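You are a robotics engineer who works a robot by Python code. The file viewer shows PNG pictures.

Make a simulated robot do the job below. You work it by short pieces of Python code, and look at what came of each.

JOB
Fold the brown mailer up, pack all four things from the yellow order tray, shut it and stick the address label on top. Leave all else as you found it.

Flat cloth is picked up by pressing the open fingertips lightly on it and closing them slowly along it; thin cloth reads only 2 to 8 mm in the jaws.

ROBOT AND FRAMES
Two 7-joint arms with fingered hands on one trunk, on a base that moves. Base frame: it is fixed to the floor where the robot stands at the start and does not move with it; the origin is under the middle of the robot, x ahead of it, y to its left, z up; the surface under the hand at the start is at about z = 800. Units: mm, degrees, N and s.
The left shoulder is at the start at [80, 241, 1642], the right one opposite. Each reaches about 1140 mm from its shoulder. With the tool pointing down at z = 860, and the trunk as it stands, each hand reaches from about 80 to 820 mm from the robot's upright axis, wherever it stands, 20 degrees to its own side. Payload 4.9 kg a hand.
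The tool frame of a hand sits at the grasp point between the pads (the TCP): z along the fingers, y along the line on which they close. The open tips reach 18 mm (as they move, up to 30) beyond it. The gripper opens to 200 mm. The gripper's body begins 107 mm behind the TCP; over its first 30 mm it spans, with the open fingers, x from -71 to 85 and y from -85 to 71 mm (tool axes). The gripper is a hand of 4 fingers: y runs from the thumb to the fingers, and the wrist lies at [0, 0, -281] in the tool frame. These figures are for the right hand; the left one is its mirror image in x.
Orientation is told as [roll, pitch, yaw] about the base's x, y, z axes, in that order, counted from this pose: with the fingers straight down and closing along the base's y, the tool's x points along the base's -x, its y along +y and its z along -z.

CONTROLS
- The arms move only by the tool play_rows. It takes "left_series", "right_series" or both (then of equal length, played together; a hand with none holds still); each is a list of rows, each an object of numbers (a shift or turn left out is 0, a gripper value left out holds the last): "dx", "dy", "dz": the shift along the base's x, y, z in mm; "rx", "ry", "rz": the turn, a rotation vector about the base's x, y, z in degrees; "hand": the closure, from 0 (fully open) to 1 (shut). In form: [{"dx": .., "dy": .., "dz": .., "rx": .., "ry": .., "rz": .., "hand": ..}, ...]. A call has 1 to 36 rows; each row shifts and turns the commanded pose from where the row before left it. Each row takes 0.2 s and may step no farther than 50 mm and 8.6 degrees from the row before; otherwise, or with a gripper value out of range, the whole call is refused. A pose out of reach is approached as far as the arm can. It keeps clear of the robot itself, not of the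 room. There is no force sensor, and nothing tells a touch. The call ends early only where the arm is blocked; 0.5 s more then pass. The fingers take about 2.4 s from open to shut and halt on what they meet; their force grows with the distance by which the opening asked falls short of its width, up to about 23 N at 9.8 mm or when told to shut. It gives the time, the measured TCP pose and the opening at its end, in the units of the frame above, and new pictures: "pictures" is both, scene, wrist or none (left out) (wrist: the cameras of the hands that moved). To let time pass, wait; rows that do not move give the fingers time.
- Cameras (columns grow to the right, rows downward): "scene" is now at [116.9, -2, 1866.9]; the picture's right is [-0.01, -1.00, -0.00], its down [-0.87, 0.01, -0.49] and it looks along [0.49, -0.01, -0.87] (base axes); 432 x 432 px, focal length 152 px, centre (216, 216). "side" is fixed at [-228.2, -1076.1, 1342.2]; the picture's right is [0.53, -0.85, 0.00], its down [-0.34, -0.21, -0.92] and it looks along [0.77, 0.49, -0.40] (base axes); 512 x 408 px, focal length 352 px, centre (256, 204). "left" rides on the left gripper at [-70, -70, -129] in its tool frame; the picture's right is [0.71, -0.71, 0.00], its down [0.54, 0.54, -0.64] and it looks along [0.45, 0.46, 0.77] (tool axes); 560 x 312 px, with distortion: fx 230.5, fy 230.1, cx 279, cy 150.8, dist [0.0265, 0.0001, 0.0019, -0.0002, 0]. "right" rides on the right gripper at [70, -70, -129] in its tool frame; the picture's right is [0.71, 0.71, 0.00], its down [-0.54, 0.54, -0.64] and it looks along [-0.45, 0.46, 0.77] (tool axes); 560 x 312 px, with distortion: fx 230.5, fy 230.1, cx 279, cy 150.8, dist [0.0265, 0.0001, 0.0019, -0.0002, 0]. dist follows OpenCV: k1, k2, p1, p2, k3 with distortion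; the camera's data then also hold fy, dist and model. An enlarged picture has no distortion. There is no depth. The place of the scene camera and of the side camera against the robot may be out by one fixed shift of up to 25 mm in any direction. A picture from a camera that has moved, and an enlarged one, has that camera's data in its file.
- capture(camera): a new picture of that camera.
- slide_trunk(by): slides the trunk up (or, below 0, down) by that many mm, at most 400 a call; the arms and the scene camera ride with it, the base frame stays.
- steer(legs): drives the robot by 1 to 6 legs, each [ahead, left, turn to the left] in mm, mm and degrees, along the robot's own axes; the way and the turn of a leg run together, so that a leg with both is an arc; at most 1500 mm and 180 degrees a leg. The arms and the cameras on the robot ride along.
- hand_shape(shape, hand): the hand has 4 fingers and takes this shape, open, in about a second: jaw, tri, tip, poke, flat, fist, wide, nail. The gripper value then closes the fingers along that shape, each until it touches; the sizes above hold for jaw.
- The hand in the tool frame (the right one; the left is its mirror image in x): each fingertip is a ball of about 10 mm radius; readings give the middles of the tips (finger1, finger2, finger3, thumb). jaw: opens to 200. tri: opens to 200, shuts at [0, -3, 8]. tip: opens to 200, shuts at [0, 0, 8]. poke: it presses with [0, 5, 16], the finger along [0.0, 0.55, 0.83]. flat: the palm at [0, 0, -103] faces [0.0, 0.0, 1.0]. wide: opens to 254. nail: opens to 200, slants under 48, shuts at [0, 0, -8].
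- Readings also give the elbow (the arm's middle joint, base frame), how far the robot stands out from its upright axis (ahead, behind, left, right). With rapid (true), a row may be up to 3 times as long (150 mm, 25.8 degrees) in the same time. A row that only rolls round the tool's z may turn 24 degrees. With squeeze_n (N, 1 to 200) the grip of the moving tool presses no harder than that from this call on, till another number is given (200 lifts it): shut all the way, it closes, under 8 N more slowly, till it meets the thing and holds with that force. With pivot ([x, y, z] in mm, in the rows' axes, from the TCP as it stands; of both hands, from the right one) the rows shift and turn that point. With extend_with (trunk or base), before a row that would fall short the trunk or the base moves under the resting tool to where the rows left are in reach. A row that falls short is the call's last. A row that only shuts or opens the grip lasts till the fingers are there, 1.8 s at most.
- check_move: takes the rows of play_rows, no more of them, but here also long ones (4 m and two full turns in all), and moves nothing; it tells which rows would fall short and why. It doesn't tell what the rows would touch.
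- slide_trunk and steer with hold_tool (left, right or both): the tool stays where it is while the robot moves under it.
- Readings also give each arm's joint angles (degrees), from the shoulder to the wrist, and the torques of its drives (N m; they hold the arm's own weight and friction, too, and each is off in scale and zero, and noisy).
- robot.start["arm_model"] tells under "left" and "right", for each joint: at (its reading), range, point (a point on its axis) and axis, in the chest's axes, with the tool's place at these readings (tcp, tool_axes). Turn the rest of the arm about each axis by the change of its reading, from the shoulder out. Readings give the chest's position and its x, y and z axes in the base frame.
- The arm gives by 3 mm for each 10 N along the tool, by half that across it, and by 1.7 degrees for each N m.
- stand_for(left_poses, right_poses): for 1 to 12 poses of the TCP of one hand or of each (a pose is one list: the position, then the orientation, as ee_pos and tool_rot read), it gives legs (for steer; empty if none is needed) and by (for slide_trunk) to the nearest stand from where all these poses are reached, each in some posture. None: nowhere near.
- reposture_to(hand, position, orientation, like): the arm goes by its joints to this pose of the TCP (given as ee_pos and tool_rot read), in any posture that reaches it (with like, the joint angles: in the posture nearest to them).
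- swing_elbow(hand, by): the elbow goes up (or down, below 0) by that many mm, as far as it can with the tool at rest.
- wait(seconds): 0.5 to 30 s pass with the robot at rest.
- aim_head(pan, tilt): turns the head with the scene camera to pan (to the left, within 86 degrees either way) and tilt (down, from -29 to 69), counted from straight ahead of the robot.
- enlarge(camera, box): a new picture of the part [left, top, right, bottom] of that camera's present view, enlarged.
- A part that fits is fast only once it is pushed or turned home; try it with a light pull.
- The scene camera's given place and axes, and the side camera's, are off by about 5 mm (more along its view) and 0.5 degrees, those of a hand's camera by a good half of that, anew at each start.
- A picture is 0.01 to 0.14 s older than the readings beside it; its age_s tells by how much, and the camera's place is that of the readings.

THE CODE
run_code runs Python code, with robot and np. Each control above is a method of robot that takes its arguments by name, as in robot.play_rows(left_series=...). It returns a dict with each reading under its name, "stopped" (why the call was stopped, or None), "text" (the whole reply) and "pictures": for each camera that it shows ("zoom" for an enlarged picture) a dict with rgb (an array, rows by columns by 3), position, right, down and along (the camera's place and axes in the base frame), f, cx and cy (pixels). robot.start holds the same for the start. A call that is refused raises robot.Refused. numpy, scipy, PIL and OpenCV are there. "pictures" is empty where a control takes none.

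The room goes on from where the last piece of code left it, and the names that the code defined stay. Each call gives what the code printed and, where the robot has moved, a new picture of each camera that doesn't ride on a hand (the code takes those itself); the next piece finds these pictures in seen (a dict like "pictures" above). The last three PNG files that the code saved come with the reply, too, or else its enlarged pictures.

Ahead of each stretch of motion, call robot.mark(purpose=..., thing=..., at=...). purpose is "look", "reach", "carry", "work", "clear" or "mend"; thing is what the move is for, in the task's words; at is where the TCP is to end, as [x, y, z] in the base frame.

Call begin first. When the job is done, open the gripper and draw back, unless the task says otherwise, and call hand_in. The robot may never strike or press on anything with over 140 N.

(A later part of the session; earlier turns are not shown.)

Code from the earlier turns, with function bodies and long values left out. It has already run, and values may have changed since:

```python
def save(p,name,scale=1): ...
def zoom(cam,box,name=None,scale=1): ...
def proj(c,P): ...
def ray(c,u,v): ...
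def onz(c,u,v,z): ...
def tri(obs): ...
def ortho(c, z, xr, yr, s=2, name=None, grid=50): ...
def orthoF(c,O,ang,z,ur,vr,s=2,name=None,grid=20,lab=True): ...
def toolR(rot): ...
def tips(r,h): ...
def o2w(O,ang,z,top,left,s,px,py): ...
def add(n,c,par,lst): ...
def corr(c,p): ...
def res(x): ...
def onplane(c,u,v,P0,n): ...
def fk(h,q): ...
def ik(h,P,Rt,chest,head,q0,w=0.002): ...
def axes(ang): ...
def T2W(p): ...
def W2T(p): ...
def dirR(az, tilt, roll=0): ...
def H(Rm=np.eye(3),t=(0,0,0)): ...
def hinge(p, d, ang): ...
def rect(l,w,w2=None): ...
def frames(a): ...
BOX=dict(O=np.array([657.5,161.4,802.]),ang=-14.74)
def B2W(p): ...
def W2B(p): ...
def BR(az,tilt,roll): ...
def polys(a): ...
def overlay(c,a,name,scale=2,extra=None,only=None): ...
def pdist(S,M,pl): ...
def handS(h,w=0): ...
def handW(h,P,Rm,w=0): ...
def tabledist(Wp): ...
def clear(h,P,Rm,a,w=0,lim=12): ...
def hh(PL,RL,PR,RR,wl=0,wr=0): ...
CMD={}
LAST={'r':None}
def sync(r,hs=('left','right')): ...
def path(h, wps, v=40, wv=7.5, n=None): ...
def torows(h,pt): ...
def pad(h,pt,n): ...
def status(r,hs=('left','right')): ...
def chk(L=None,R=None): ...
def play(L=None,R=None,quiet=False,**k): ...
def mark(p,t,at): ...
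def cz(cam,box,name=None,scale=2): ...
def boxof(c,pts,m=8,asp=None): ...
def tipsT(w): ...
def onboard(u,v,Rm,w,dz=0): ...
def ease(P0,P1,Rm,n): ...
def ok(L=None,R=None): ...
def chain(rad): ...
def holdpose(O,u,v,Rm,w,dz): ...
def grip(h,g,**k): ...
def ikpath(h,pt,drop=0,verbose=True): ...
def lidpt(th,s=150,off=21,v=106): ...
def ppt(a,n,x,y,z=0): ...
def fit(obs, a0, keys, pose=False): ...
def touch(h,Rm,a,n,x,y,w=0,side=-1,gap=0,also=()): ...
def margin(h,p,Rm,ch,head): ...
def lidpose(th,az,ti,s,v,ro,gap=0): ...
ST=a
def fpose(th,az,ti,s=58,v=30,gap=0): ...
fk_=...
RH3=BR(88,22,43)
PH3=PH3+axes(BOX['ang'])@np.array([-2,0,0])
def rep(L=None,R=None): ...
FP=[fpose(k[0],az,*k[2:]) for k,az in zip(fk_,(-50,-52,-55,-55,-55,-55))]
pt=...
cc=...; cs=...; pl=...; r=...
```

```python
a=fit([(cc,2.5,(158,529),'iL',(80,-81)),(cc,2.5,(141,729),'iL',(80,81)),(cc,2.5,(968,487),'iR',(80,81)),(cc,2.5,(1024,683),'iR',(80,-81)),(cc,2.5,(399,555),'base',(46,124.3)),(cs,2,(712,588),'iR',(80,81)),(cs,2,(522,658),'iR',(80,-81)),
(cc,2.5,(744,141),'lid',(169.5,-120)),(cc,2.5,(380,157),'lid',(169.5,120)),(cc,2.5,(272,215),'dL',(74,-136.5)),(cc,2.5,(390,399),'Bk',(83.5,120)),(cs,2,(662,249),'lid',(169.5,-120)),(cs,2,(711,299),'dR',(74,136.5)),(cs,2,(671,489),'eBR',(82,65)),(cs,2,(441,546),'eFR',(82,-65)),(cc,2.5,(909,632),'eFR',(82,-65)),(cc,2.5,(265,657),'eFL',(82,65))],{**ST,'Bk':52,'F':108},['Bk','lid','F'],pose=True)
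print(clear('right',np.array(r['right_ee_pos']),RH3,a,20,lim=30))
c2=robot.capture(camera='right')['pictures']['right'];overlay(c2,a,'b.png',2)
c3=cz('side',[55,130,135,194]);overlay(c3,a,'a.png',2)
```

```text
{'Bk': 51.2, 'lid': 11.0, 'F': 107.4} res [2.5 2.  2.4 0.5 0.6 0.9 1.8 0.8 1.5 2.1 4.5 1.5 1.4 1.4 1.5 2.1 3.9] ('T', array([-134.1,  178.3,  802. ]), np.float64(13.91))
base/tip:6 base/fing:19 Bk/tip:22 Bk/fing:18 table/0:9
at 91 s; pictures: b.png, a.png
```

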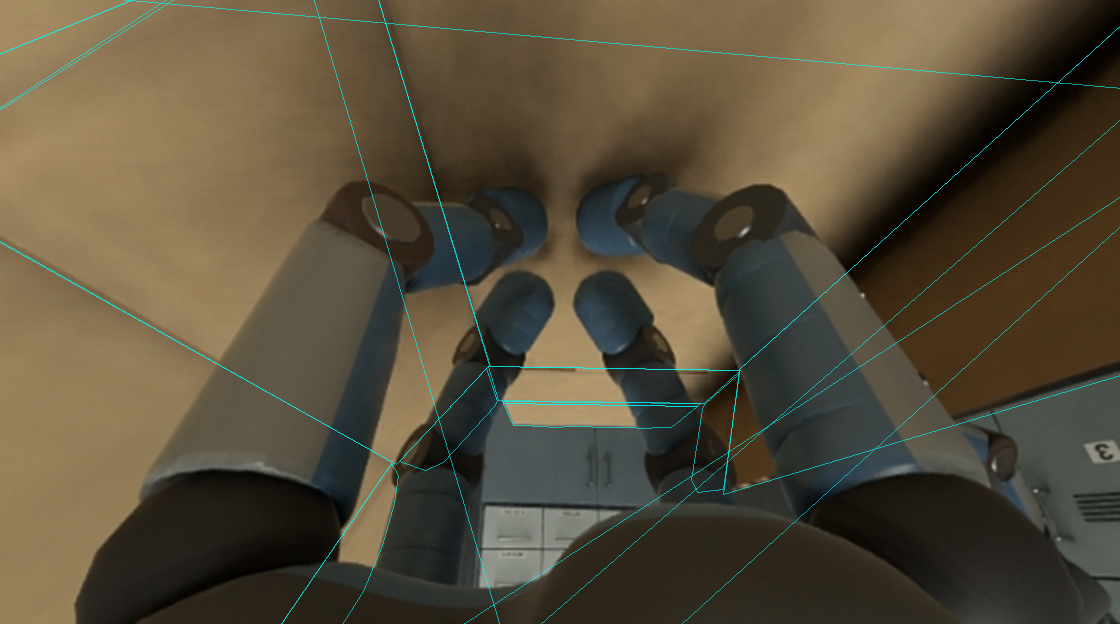

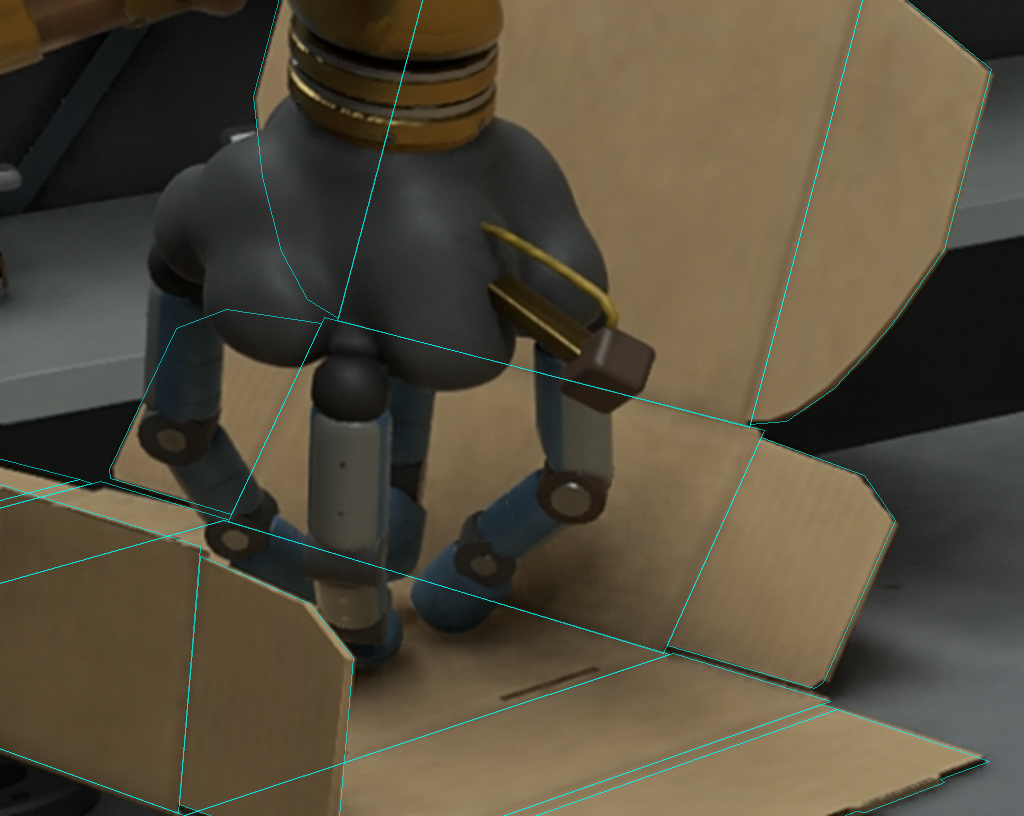

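```python
status(r,['right']);print(W2B(tips(r,'right')).round(1),r['chest position'],r['robot x, y, heading'],r['trunk travel left (down, up)'],W2B(CMD['right'][0]))
```

```text
right B [ 42.4 -36.   28.6] err [1.5 4.7 7.9] rot 0.7 w 19.6 q [-51.7, 27.2, 65.5, 92.2, -3.8, -109.2, -149.8] tq [-0.17, 10.65, -4.67, 5.54, -1.11, -0.4, -0.09] 
   tips [[22.7, -2.4, 8.4], [-0.1, 19.8, 8.0], [-18.6, -0.3, 8.0], [-0.3, -21.8, 9.1]]
t 90.5 stopped None
[[ 28.4 -49.8  14.2]
 [ 28.1 -20.4  26.2]
 [ 55.4 -20.7  26. ]
 [ 58.3 -46.5  14.7]] [-17.6, 456.8, 1425.9] [-17.8, 453.7, -3.0] [-444.0, 396.0] [ 40.86019996 -40.71674625  20.71520809]
at 91 s; pictures: none, as the robot has not moved
```

```python
r2=robot.capture(camera='side');print(r2['text'][:1500]);print([k for k in r2.keys()])
print(W2B(r['right_elbow']),W2B(r['left_elbow']))
```

```text
taken
['stopped', 'text', 'taken', 'pictures']
[-352.38595669  -21.58699182  234.        ] [-630.54470899  303.39957486  192.8       ]
at 91 s; pictures: none, as the robot has not moved
```

```python
r=robot.wait(seconds=0.5);LAST['r']=r;status(r);print(W2B(tips(r,'right')).round(1),r['chest position'],r['chest axes'])
c2=zoom('right',[220,60,360,140],'b.png',2)
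```

```text
left B [-88.8  21.1  65.1] err [-0.1  0.8  0.9] rot 0.4 w 0.3 q [3.5, -21.5, -17.7, 121.4, 29.0, -58.7, 0.3] tq [2.58, 3.28, -0.67, 11.69, 0.86, 1.71, 0.38] 
   tips [[-9.3, 0.3, 9.7], [0.3, 9.1, 9.1], [10.1, -0.3, 9.3], [0.0, -9.6, 8.3]]
right B [ 42.4 -36.5  28.1] err [1.5 4.2 7.4] rot 0.7 w 20.4 q [-51.6, 27.2, 65.5, 92.1, -3.8, -109.1, -149.9] tq [0.07, 11.0, -5.19, 5.34, -0.8, -0.78, -0.08] 
   tips [[21.4, -1.4, 9.1], [-0.1, 19.8, 8.0], [-18.6, -0.3, 8.0], [-0.3, -21.8, 9.1]]
t 91.2 stopped None
[[ 28.6 -48.5  13.6]
 [ 28.1 -20.8  25.7]
 [ 55.4 -21.3  25.5]
 [ 58.3 -47.   14.2]] [-17.9, 456.8, 1426.0] [[0.9987, -0.0512, -0.0015], [0.0512, 0.9987, -0.0005], [0.0015, 0.0004, 1.0]]
at 91 s; pictures: scene, side, b.png
```

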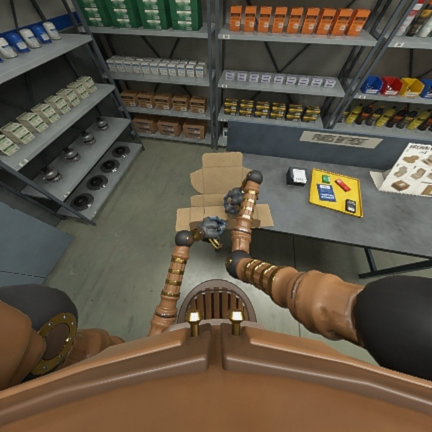

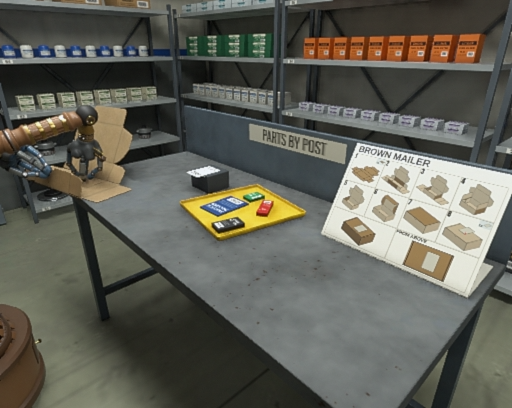

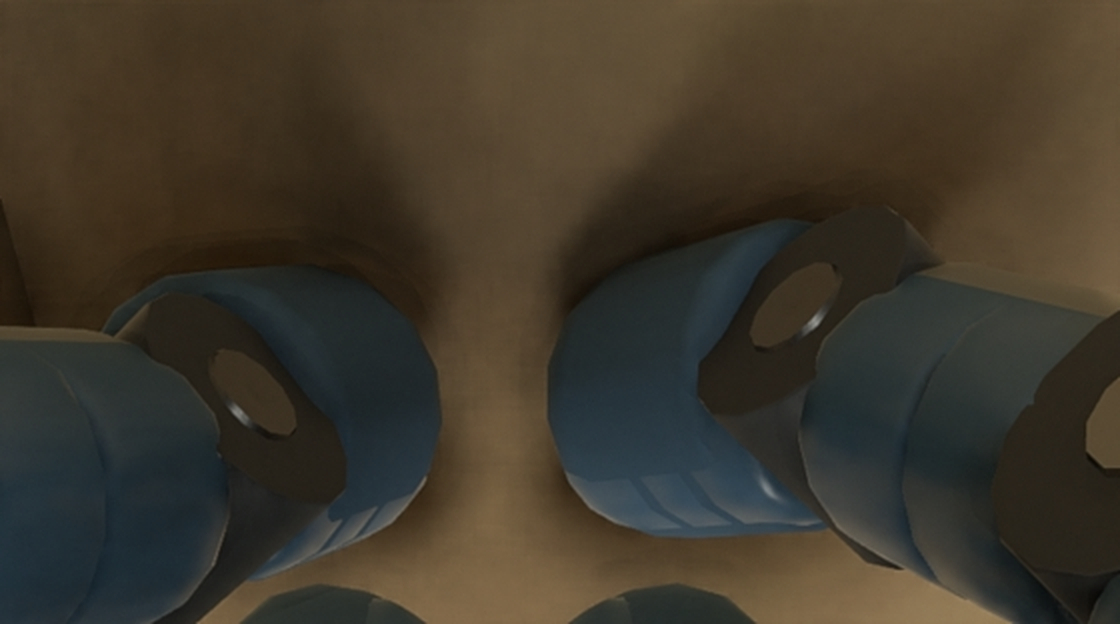

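```python
ST={**ST,'Bk':51,'lid':11}
FP=[fpose(128,-54,50,62,25),fpose(146,-54,44,62,25)]
PH=CMD['right'][0]+axes(BOX['ang'])@np.array([11,0,2])
for th,(p,Rm) in zip((128,146),FP): print(W2B(p).round(),clear('left',p,Rm,{**ST,'F':th}),'|',clear('right',PH+[0,0,4],RH3,{**ST,'F':th},20,lim=15),hh(p,Rm,PH,RH3,0,20).round())
pl=path('left',FP,v=12);pt=path('right',[(PH,RH3)],v=6)
mark('work','brown mailer',FP[-1][0])
if ok(L=pl,R=pt):
    r=play(L=pl,R=pt)
    a={**ST,'F':142}
    cs=cz('side',[10,110,150,222]);overlay(cs,a,'a.png',2)
    cc=cz('scene',[160,150,280,270]);overlay(cc,a,'b.png',2.5)
    c=robot.capture(camera='left')['pictures']['left'];overlay(c,a,'c.png',2)
```

```text
[-67.  25.  62.] F/tip:0 F/fing:3 | base/tip:4 Bk/tip:13 Bk/fing:10 table/0:7 49.0
[-48.  25.  53.] F/tip:0 F/fing:5 | base/tip:4 F/fing:11 Bk/tip:13 Bk/fing:10 table/0:7 35.0
left B [-48.9  25.8  56.5] err [-0.5  0.8  3.6] rot 0.4 w 0.3 q [3.1, -11.4, -19.2, 117.8, 22.5, -71.0, 7.5] tq [2.69, 6.97, 0.82, 10.36, -0.02, 1.64, 0.38] 
   tips [[-9.3, 0.3, 9.7], [-0.7, 9.8, 8.6], [9.1, -0.2, 9.4], [0.0, -9.6, 8.3]]
right B [ 53.4 -38.5  27.1] err [1.5 2.2 4.4] rot 0.4 w 19.0 q [-49.7, 28.4, 64.4, 90.4, -4.6, -108.8, -150.3] tq [-1.29, 15.81, -6.91, 8.09, 0.23, -0.58, -0.18] 
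   tips [[22.6, 1.9, 9.6], [-0.1, 19.8, 8.0], [-18.6, -0.3, 8.0], [0.0, -21.1, 8.9]]
t 92.5 stopped None
at 93 s; pictures: scene, side, a.png, b.png, c.png
```

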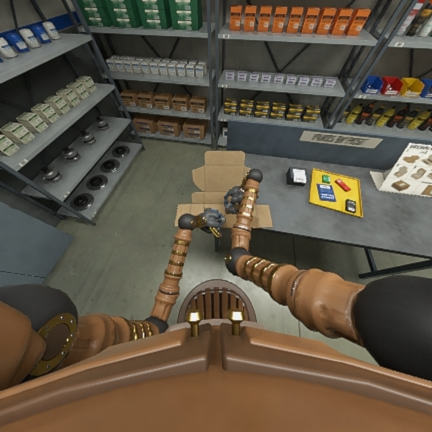

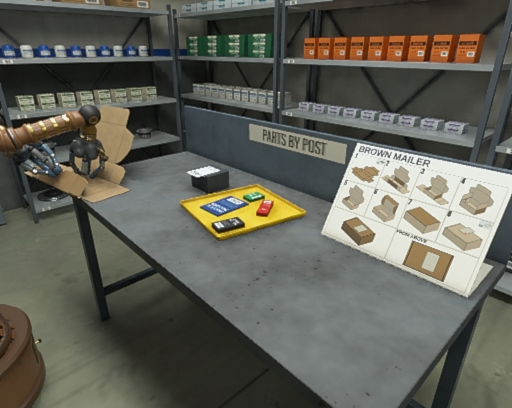

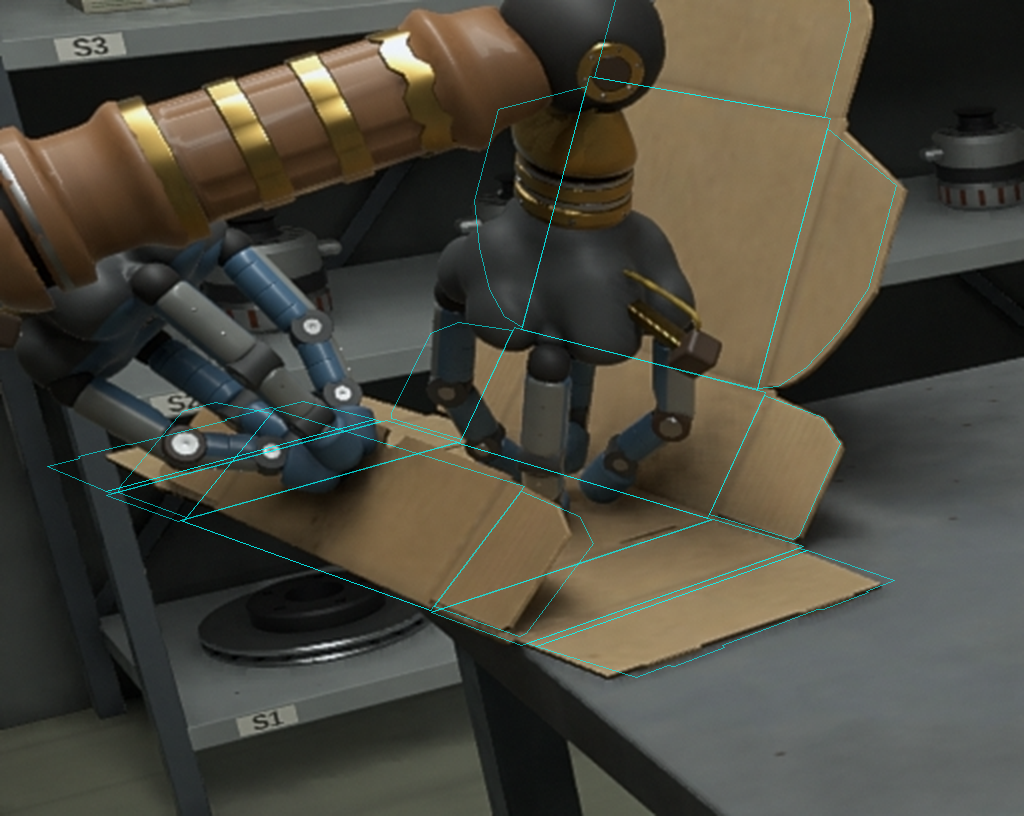

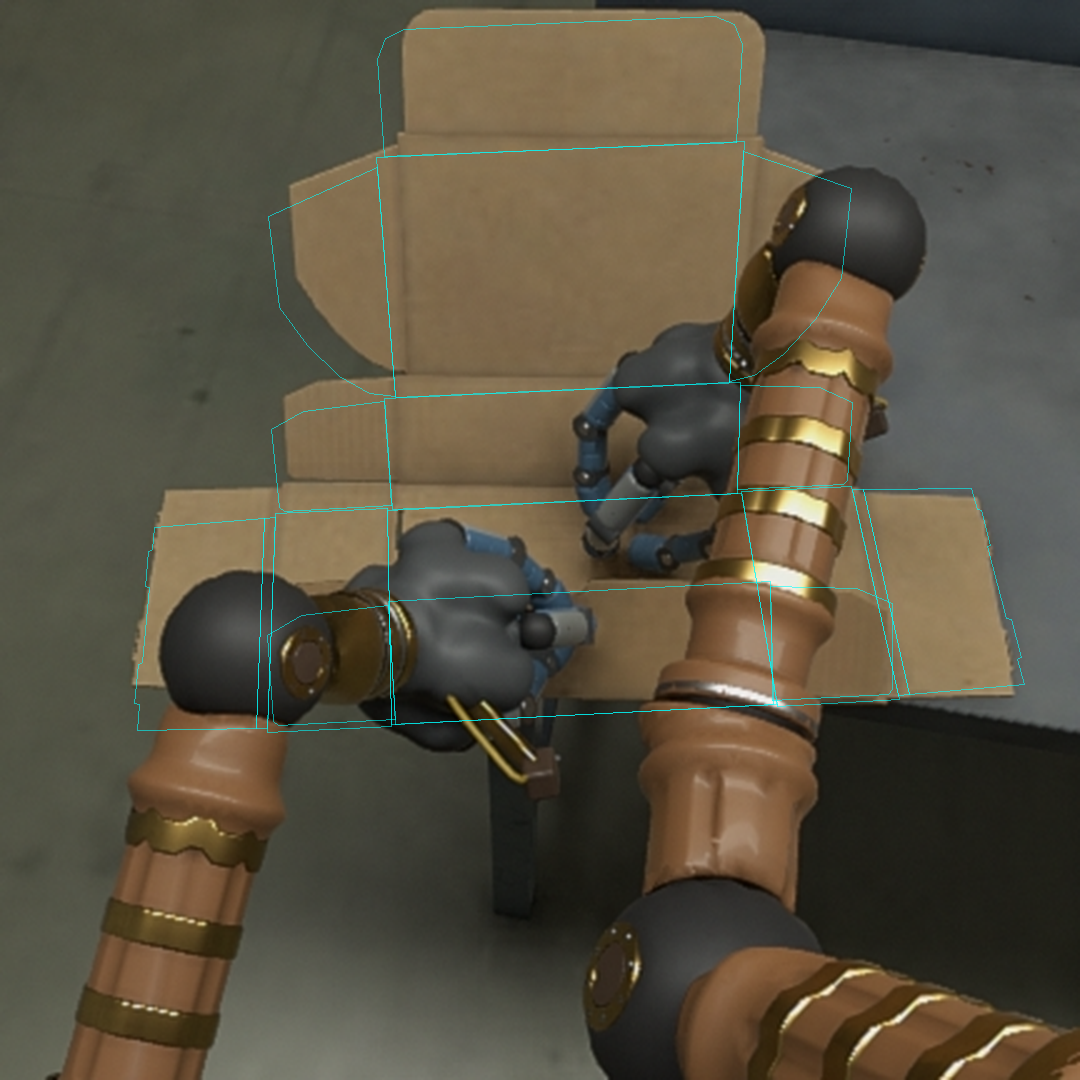

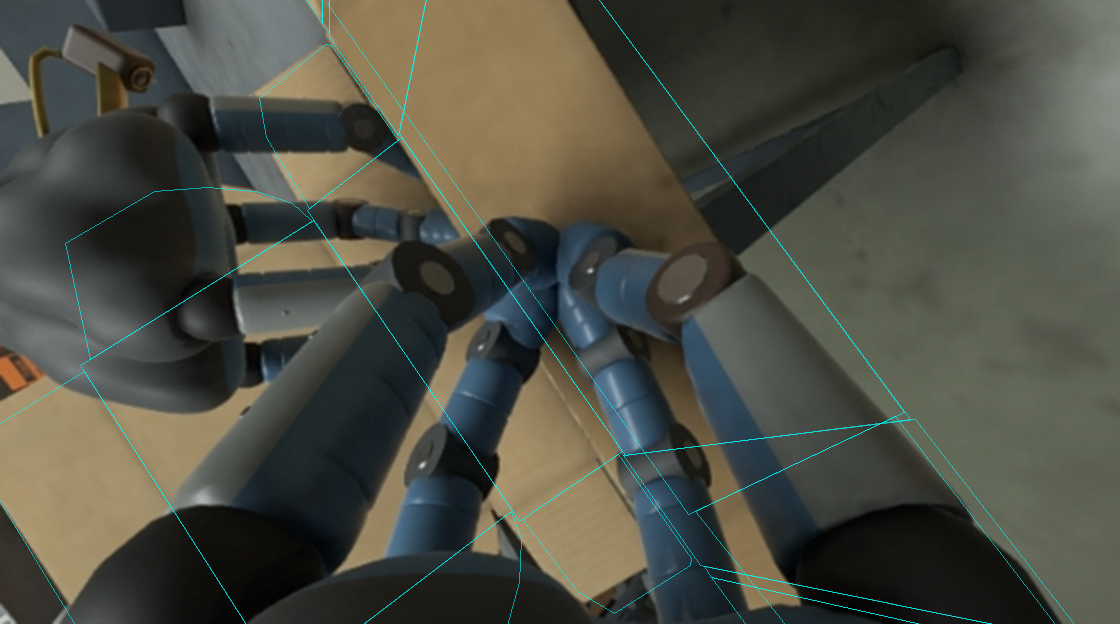

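```python
a=fit([(cc,2.5,(165,491),'iL',(80,-81)),(cc,2.5,(133,685),'iL',(80,81)),(cc,2.5,(976,497),'iR',(80,81)),(cc,2.5,(1014,695),'iR',(80,-81)),(cs,2,(882,585),'iR',(80,81)),(cs,2,(607,676),'iR',(80,-81)),
(cc,2.5,(762,136),'lid',(169.5,-120)),(cc,2.5,(399,132),'lid',(169.5,120)),(cc,2.5,(289,185),'dL',(74,-136.5)),(cc,2.5,(404,374),'Bk',(83.5,120)),(cs,2,(846,120),'lid',(169.5,-120)),(cs,2,(906,189),'dR',(74,136.5)),(cs,2,(844,448),'eBR',(82,65)),(cs,2,(571,533),'eFR',(82,-65,-3)),(cs,2,(507,485),'F',(84,128,-3)),(cc,2.5,(892,606),'eFR',(82,-65,-3))],{**ST,'F':135},['Bk','lid','F','eFR'],pose=True)
cs=cz('side',[10,110,150,222]);overlay(cs,a,'a.png',2)
c2=robot.capture(camera='right')['pictures']['right'];overlay(c2,a,'b.png',2)
print(clear('left',np.array(r['left_ee_pos']),CMD['left'][1],a),'|',clear('right',np.array(r['right_ee_pos']),RH3,a,20,lim=30))
```

```text
{'Bk': 51.2, 'lid': 10.8, 'F': 138.4, 'eFR': -1.2} res [1.7 1.8 1.6 1.2 1.3 2.4 1.2 1.9 1.8 1.5 1.5 0.4 1.1 0.5 6.4 3.5] ('T', array([-122.7,  183.4,  802. ]), np.float64(9.83))
F/tip:4 F/fing:10 | base/tip:4 base/fing:18 F/fing:14 Bk/tip:18 Bk/fing:13 eFR/fing:27 table/0:7
at 93 s; pictures: a.png, b.png
```

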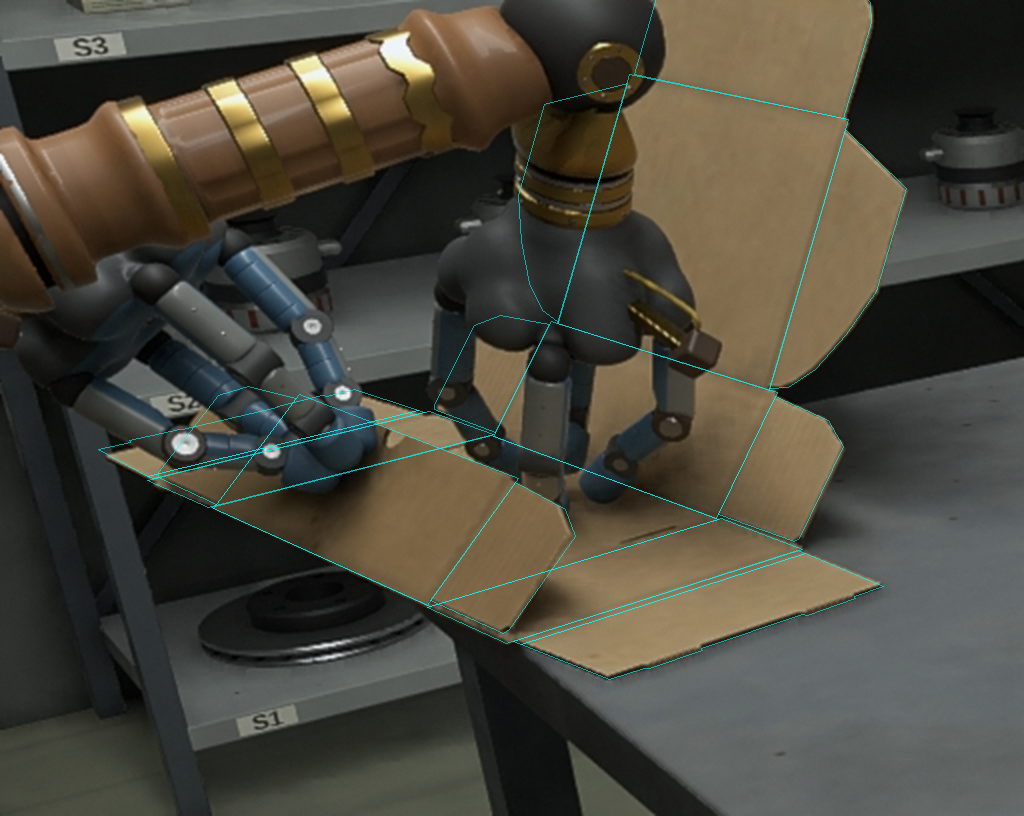

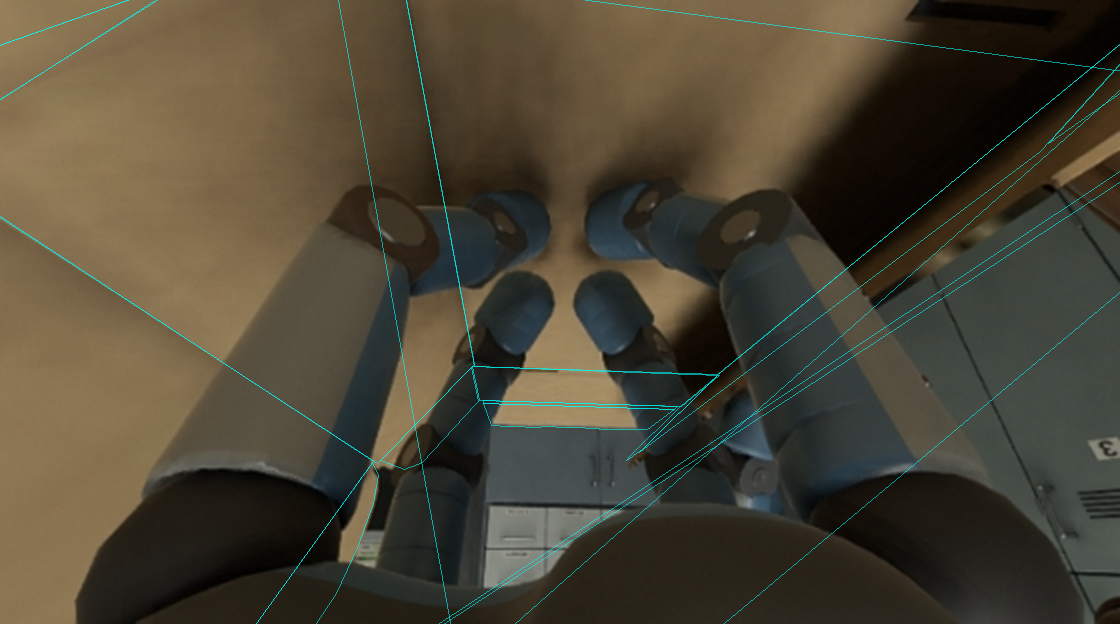

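```python
p=CMD['left'][0]+axes(BOX['ang'])@np.array([6.5,0,-10.5])
r=play(L=path('left',[(p,None)],v=6))
cs=cz('side',[10,110,150,222]);overlay(cs,{**ST,'F':147},'a.png',2)
```

```text
left B [-56.8  21.   52.1] err [-1.1  2.6  9.7] rot 0.7 w 0.3 q [3.2, -11.1, -18.9, 116.5, 23.2, -69.8, 6.6] tq [3.53, 4.22, 2.99, 6.09, -1.79, 0.96, 0.39] 
   tips [[-9.3, 0.3, 9.7], [-0.8, 9.9, 8.7], [8.2, 1.4, 8.5], [0.0, -9.6, 8.3]]
t 93.6 stopped None
at 94 s; pictures: scene, side, a.png
```

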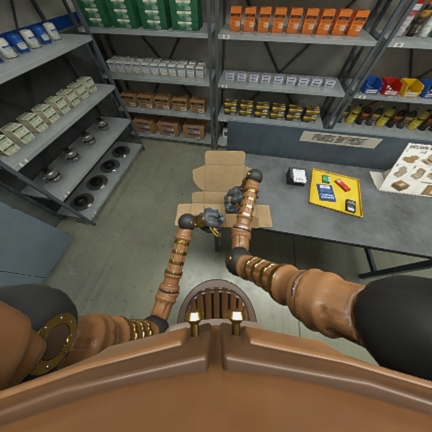

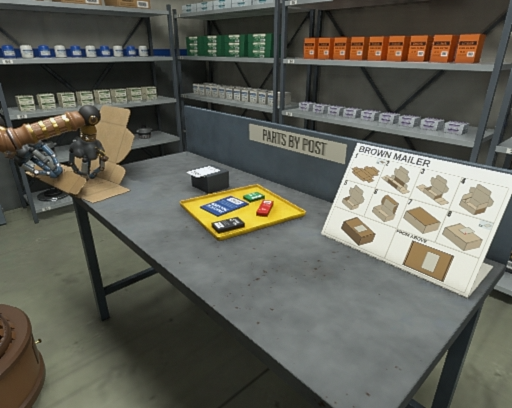

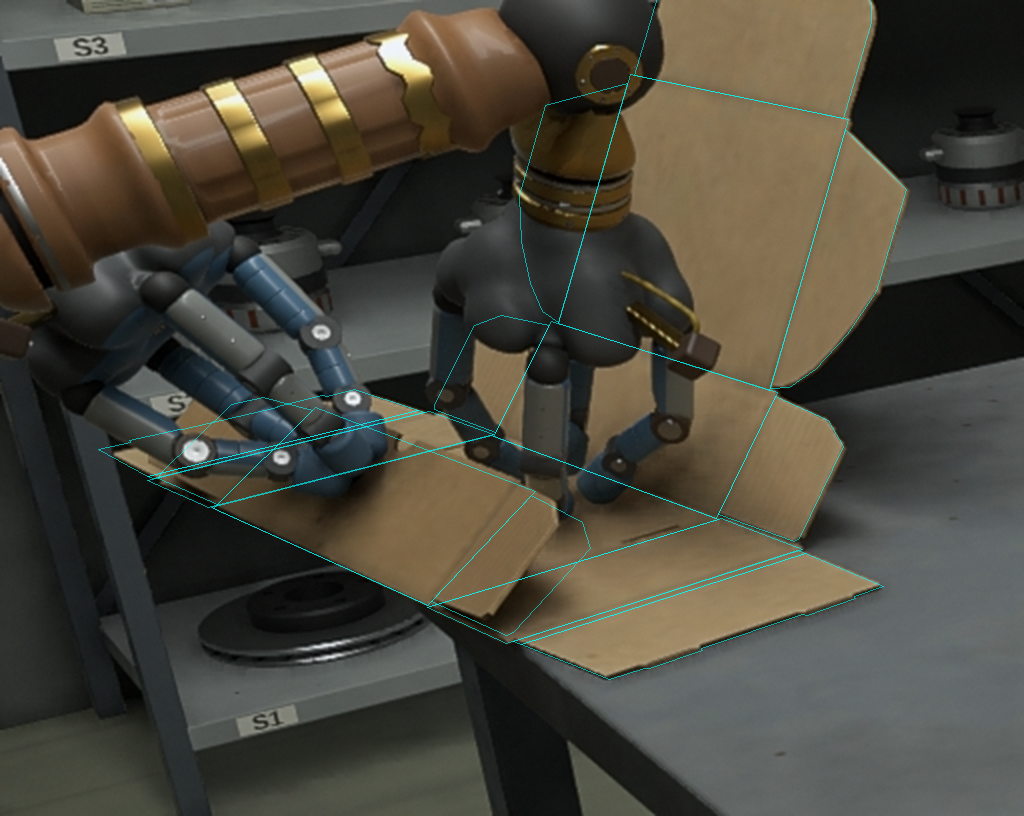

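```python
Re=BR(-58,56,-103)
pl=path('left',[(B2W((-85,30,66)),BR(-54,50,-99),None,20),(B2W((-135,65,58)),None),(B2W((-168,130,48)),Re),(B2W((-165,182,42)),Re)],v=26)
for p,q,g in pl: print(W2B(p).round(0),clear('left',p,q,{**ST,'F':68},lim=12))
mark('clear','brown mailer',pl[-1][0])
if ok(L=pl):
    r=play(L=pl)
    a={**ST,'F':72}
    cs=cz('side',[10,110,150,222]);overlay(cs,a,'a.png',2)
    cc=cz('scene',[160,150,280,270]);overlay(cc,a,'b.png',2.5)
    c=robot.capture(camera='left')['pictures']['left'];overlay(c,a,'c.png',2)
```

```text
[-68.  22.  58.] F/tip:4 F/fing:-11
[-83.  29.  66.] F/tip:-6 F/fing:-13 eFL/fing:7
[-101.   39.   65.] F/tip:-9 F/fing:-11 eFL/fing:-7
[-123.   53.   61.] F/tip:-11 F/fing:-3 eFL/fing:0
[-139.   70.   57.] F/tip:-7 F/fing:-9
[-153.   90.   54.] F/tip:8 F/fing:3
[-164.  112.   50.] 
[-168.  134.   47.] 
[-169.  158.   45.] 
[-165.  182.   42.] 
left B [-162.7  182.4   45. ] err [2.3 0.4 3. ] rot 0.3 w 0.3 q [7.1, -24.6, 8.3, 120.3, 57.7, -80.2, -31.3] tq [1.48, 1.06, 0.56, 10.75, 1.96, 0.56, 0.4] 
   tips [[-9.3, 0.3, 9.7], [0.2, 9.8, 9.4], [9.3, 0.7, 9.0], [-0.5, -8.6, 8.9]]
t 96.8 stopped None
at 97 s; pictures: scene, side, a.png, b.png, c.png
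```

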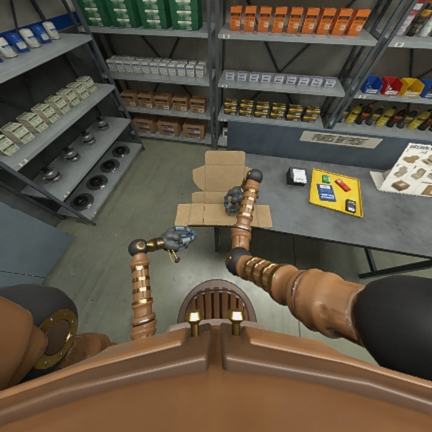

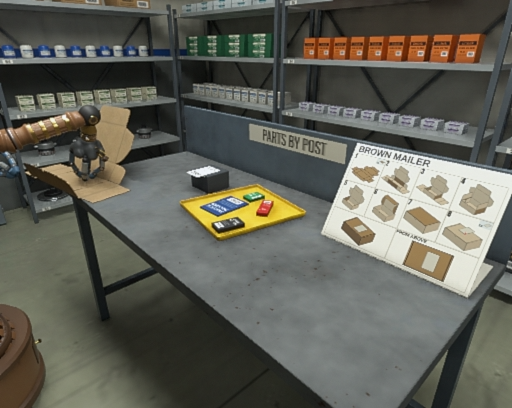

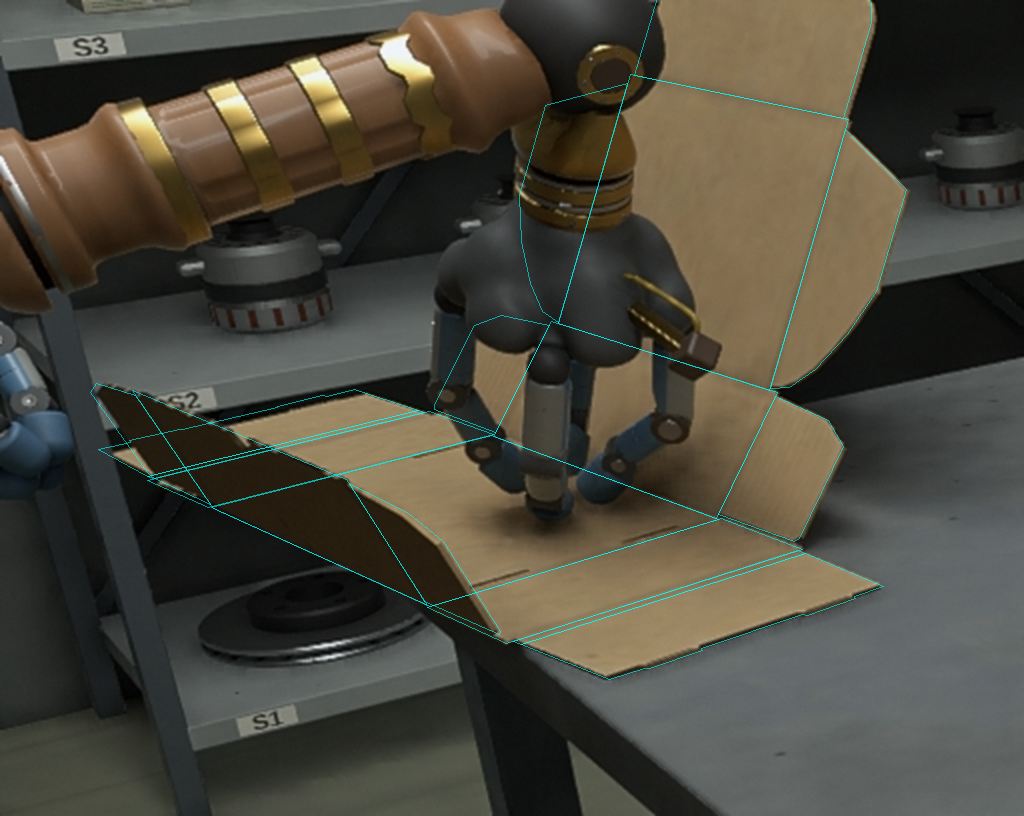

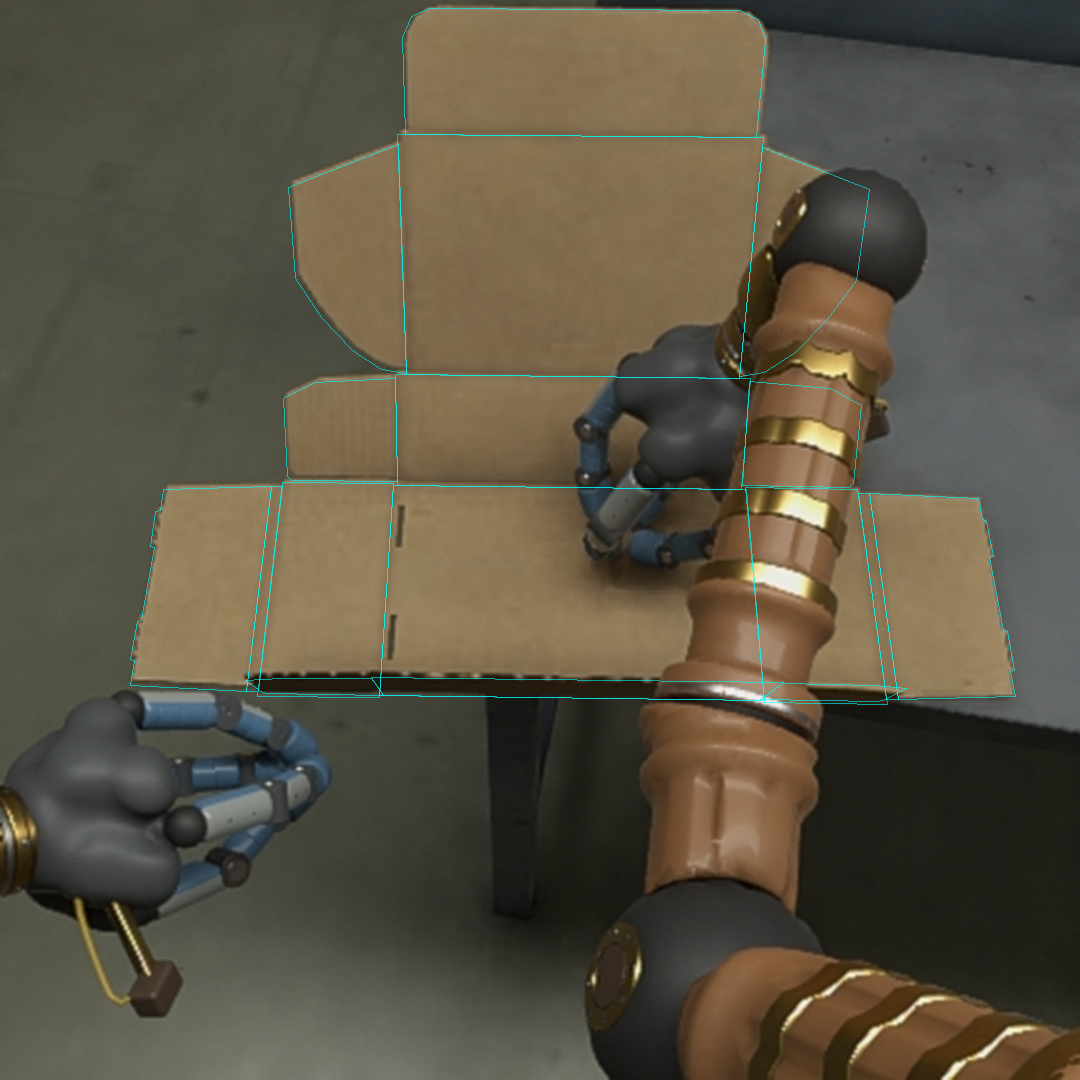

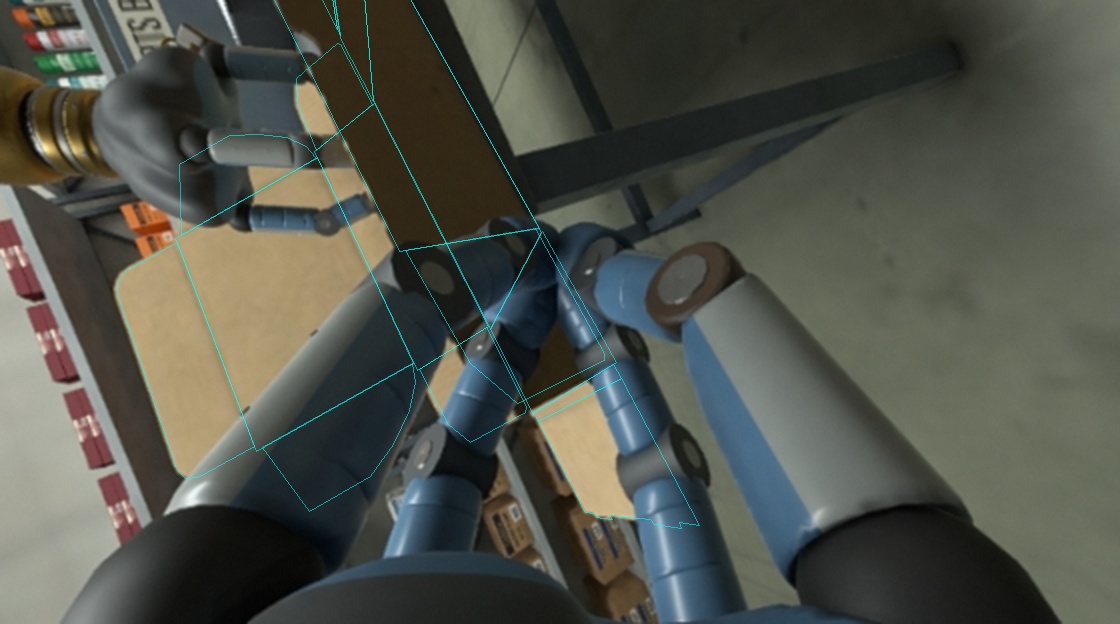

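```python
ST={**ST,'F':72}
def epose(h,ear,phi,wall,az,ti,t=60,s=30,gap=2.5,ro=-45,extra={}):
    Rm=BR(az,ti,az+ro);wn='F' if ear[1]=='F' else 'Bk';a={**ST,**extra,ear:phi,wn:wall}
    sg=1 if ear[2]=='L' else -1
    y=sg*s if ear[1]=='F' else -sg*s
    return touch(h,Rm,a,ear,t,y,gap=gap),Rm,a
ek=[(0,76,-58,56,56,34,6),(25,83,-62,56,56,32,2.5),(55,80,-76,55,58,30,2.5),(85,74,-92,54,60,30,2.5),(115,68,-106,53,62,30,2.5),(147,63,-118,50,64,30,2.5)]
EP=[epose('left','eFL',*k) for k in ek]
for k,(p,Rm,a) in zip(ek,EP): print(k[0],W2B(p).round(),clear('left',p,Rm,a,lim=14),hh(p,Rm,*CMD['right'],0,20).round())
pl=path('left',[e[:2] for e in EP],v=18);print(len(pl),rep(L=pl))
```

```text
0 [-144.  184.   19.] eFL/fing:6 220.0
25 [-96. 192.  30.] eFL/tip:5 eFL/fing:3 sL/tip:8 sL/fing:9 tL/tip:9 tL/fing:8 iL/tip:12 iL/fing:8 202.0
55 [-60. 183.  34.] eFL/tip:3 eFL/fing:3 sL/tip:13 sL/fing:12 tL/fing:13 iL/fing:13 182.0
85 [-39. 159.  43.] eFL/tip:3 eFL/fing:7 150.0
115 [-36. 125.  51.] eFL/tip:3 eFL/fing:11 112.0
147 [-50.  88.  51.] eFL/tip:3 eFL/fing:10 74.0
13 every row is in reach
at 97 s; pictures: scene, side
```

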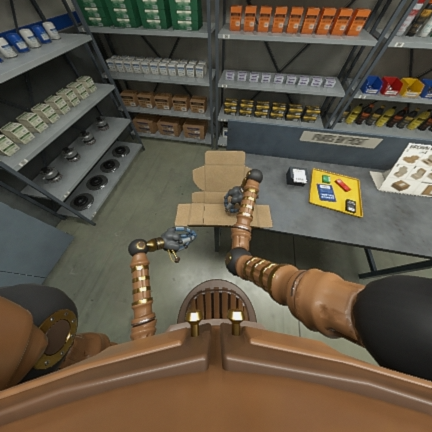

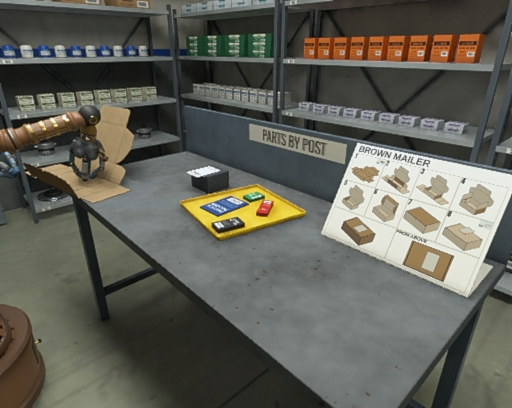

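```python
w=[(EP[0][0]+[0,0,14],EP[0][1]),(EP[1][0]+[0,0,4],EP[1][1]),(EP[2][0]+[0,0,2],EP[2][1])]+[e[:2] for e in EP[3:]]
pl=path('left',w,v=18)
mark('work','brown mailer',pl[-1][0])
r=play(L=pl)
a=EP[-1][2]
def look(a,hand='left',sbox=[10,110,150,222],cbox=[160,150,280,270]):
    global cs,cc,ch_
    cs=cz('side',sbox);overlay(cs,a,'a.png',2)
    cc=cz('scene',cbox);overlay(cc,a,'b.png',2.5)
    ch_=robot.capture(camera=hand)['pictures'][hand];overlay(ch_,a,'c.png',2)
look(a,'right')
```

```text
left B [-45.4  89.7  53.6] err [4.5 1.4 2.7] rot 0.1 w 0.3 q [5.1, 17.9, -9.4, 81.5, 52.8, -115.5, -55.0] tq [1.08, 15.11, 2.16, 9.62, 1.83, -0.01, 0.32] 
   tips [[-9.3, 0.3, 9.7], [0.2, 9.8, 9.4], [9.0, 0.0, 9.1], [-0.5, -8.6, 8.9]]
t 99.7 stopped None
at 100 s; pictures: scene, side, a.png, b.png, c.png
```

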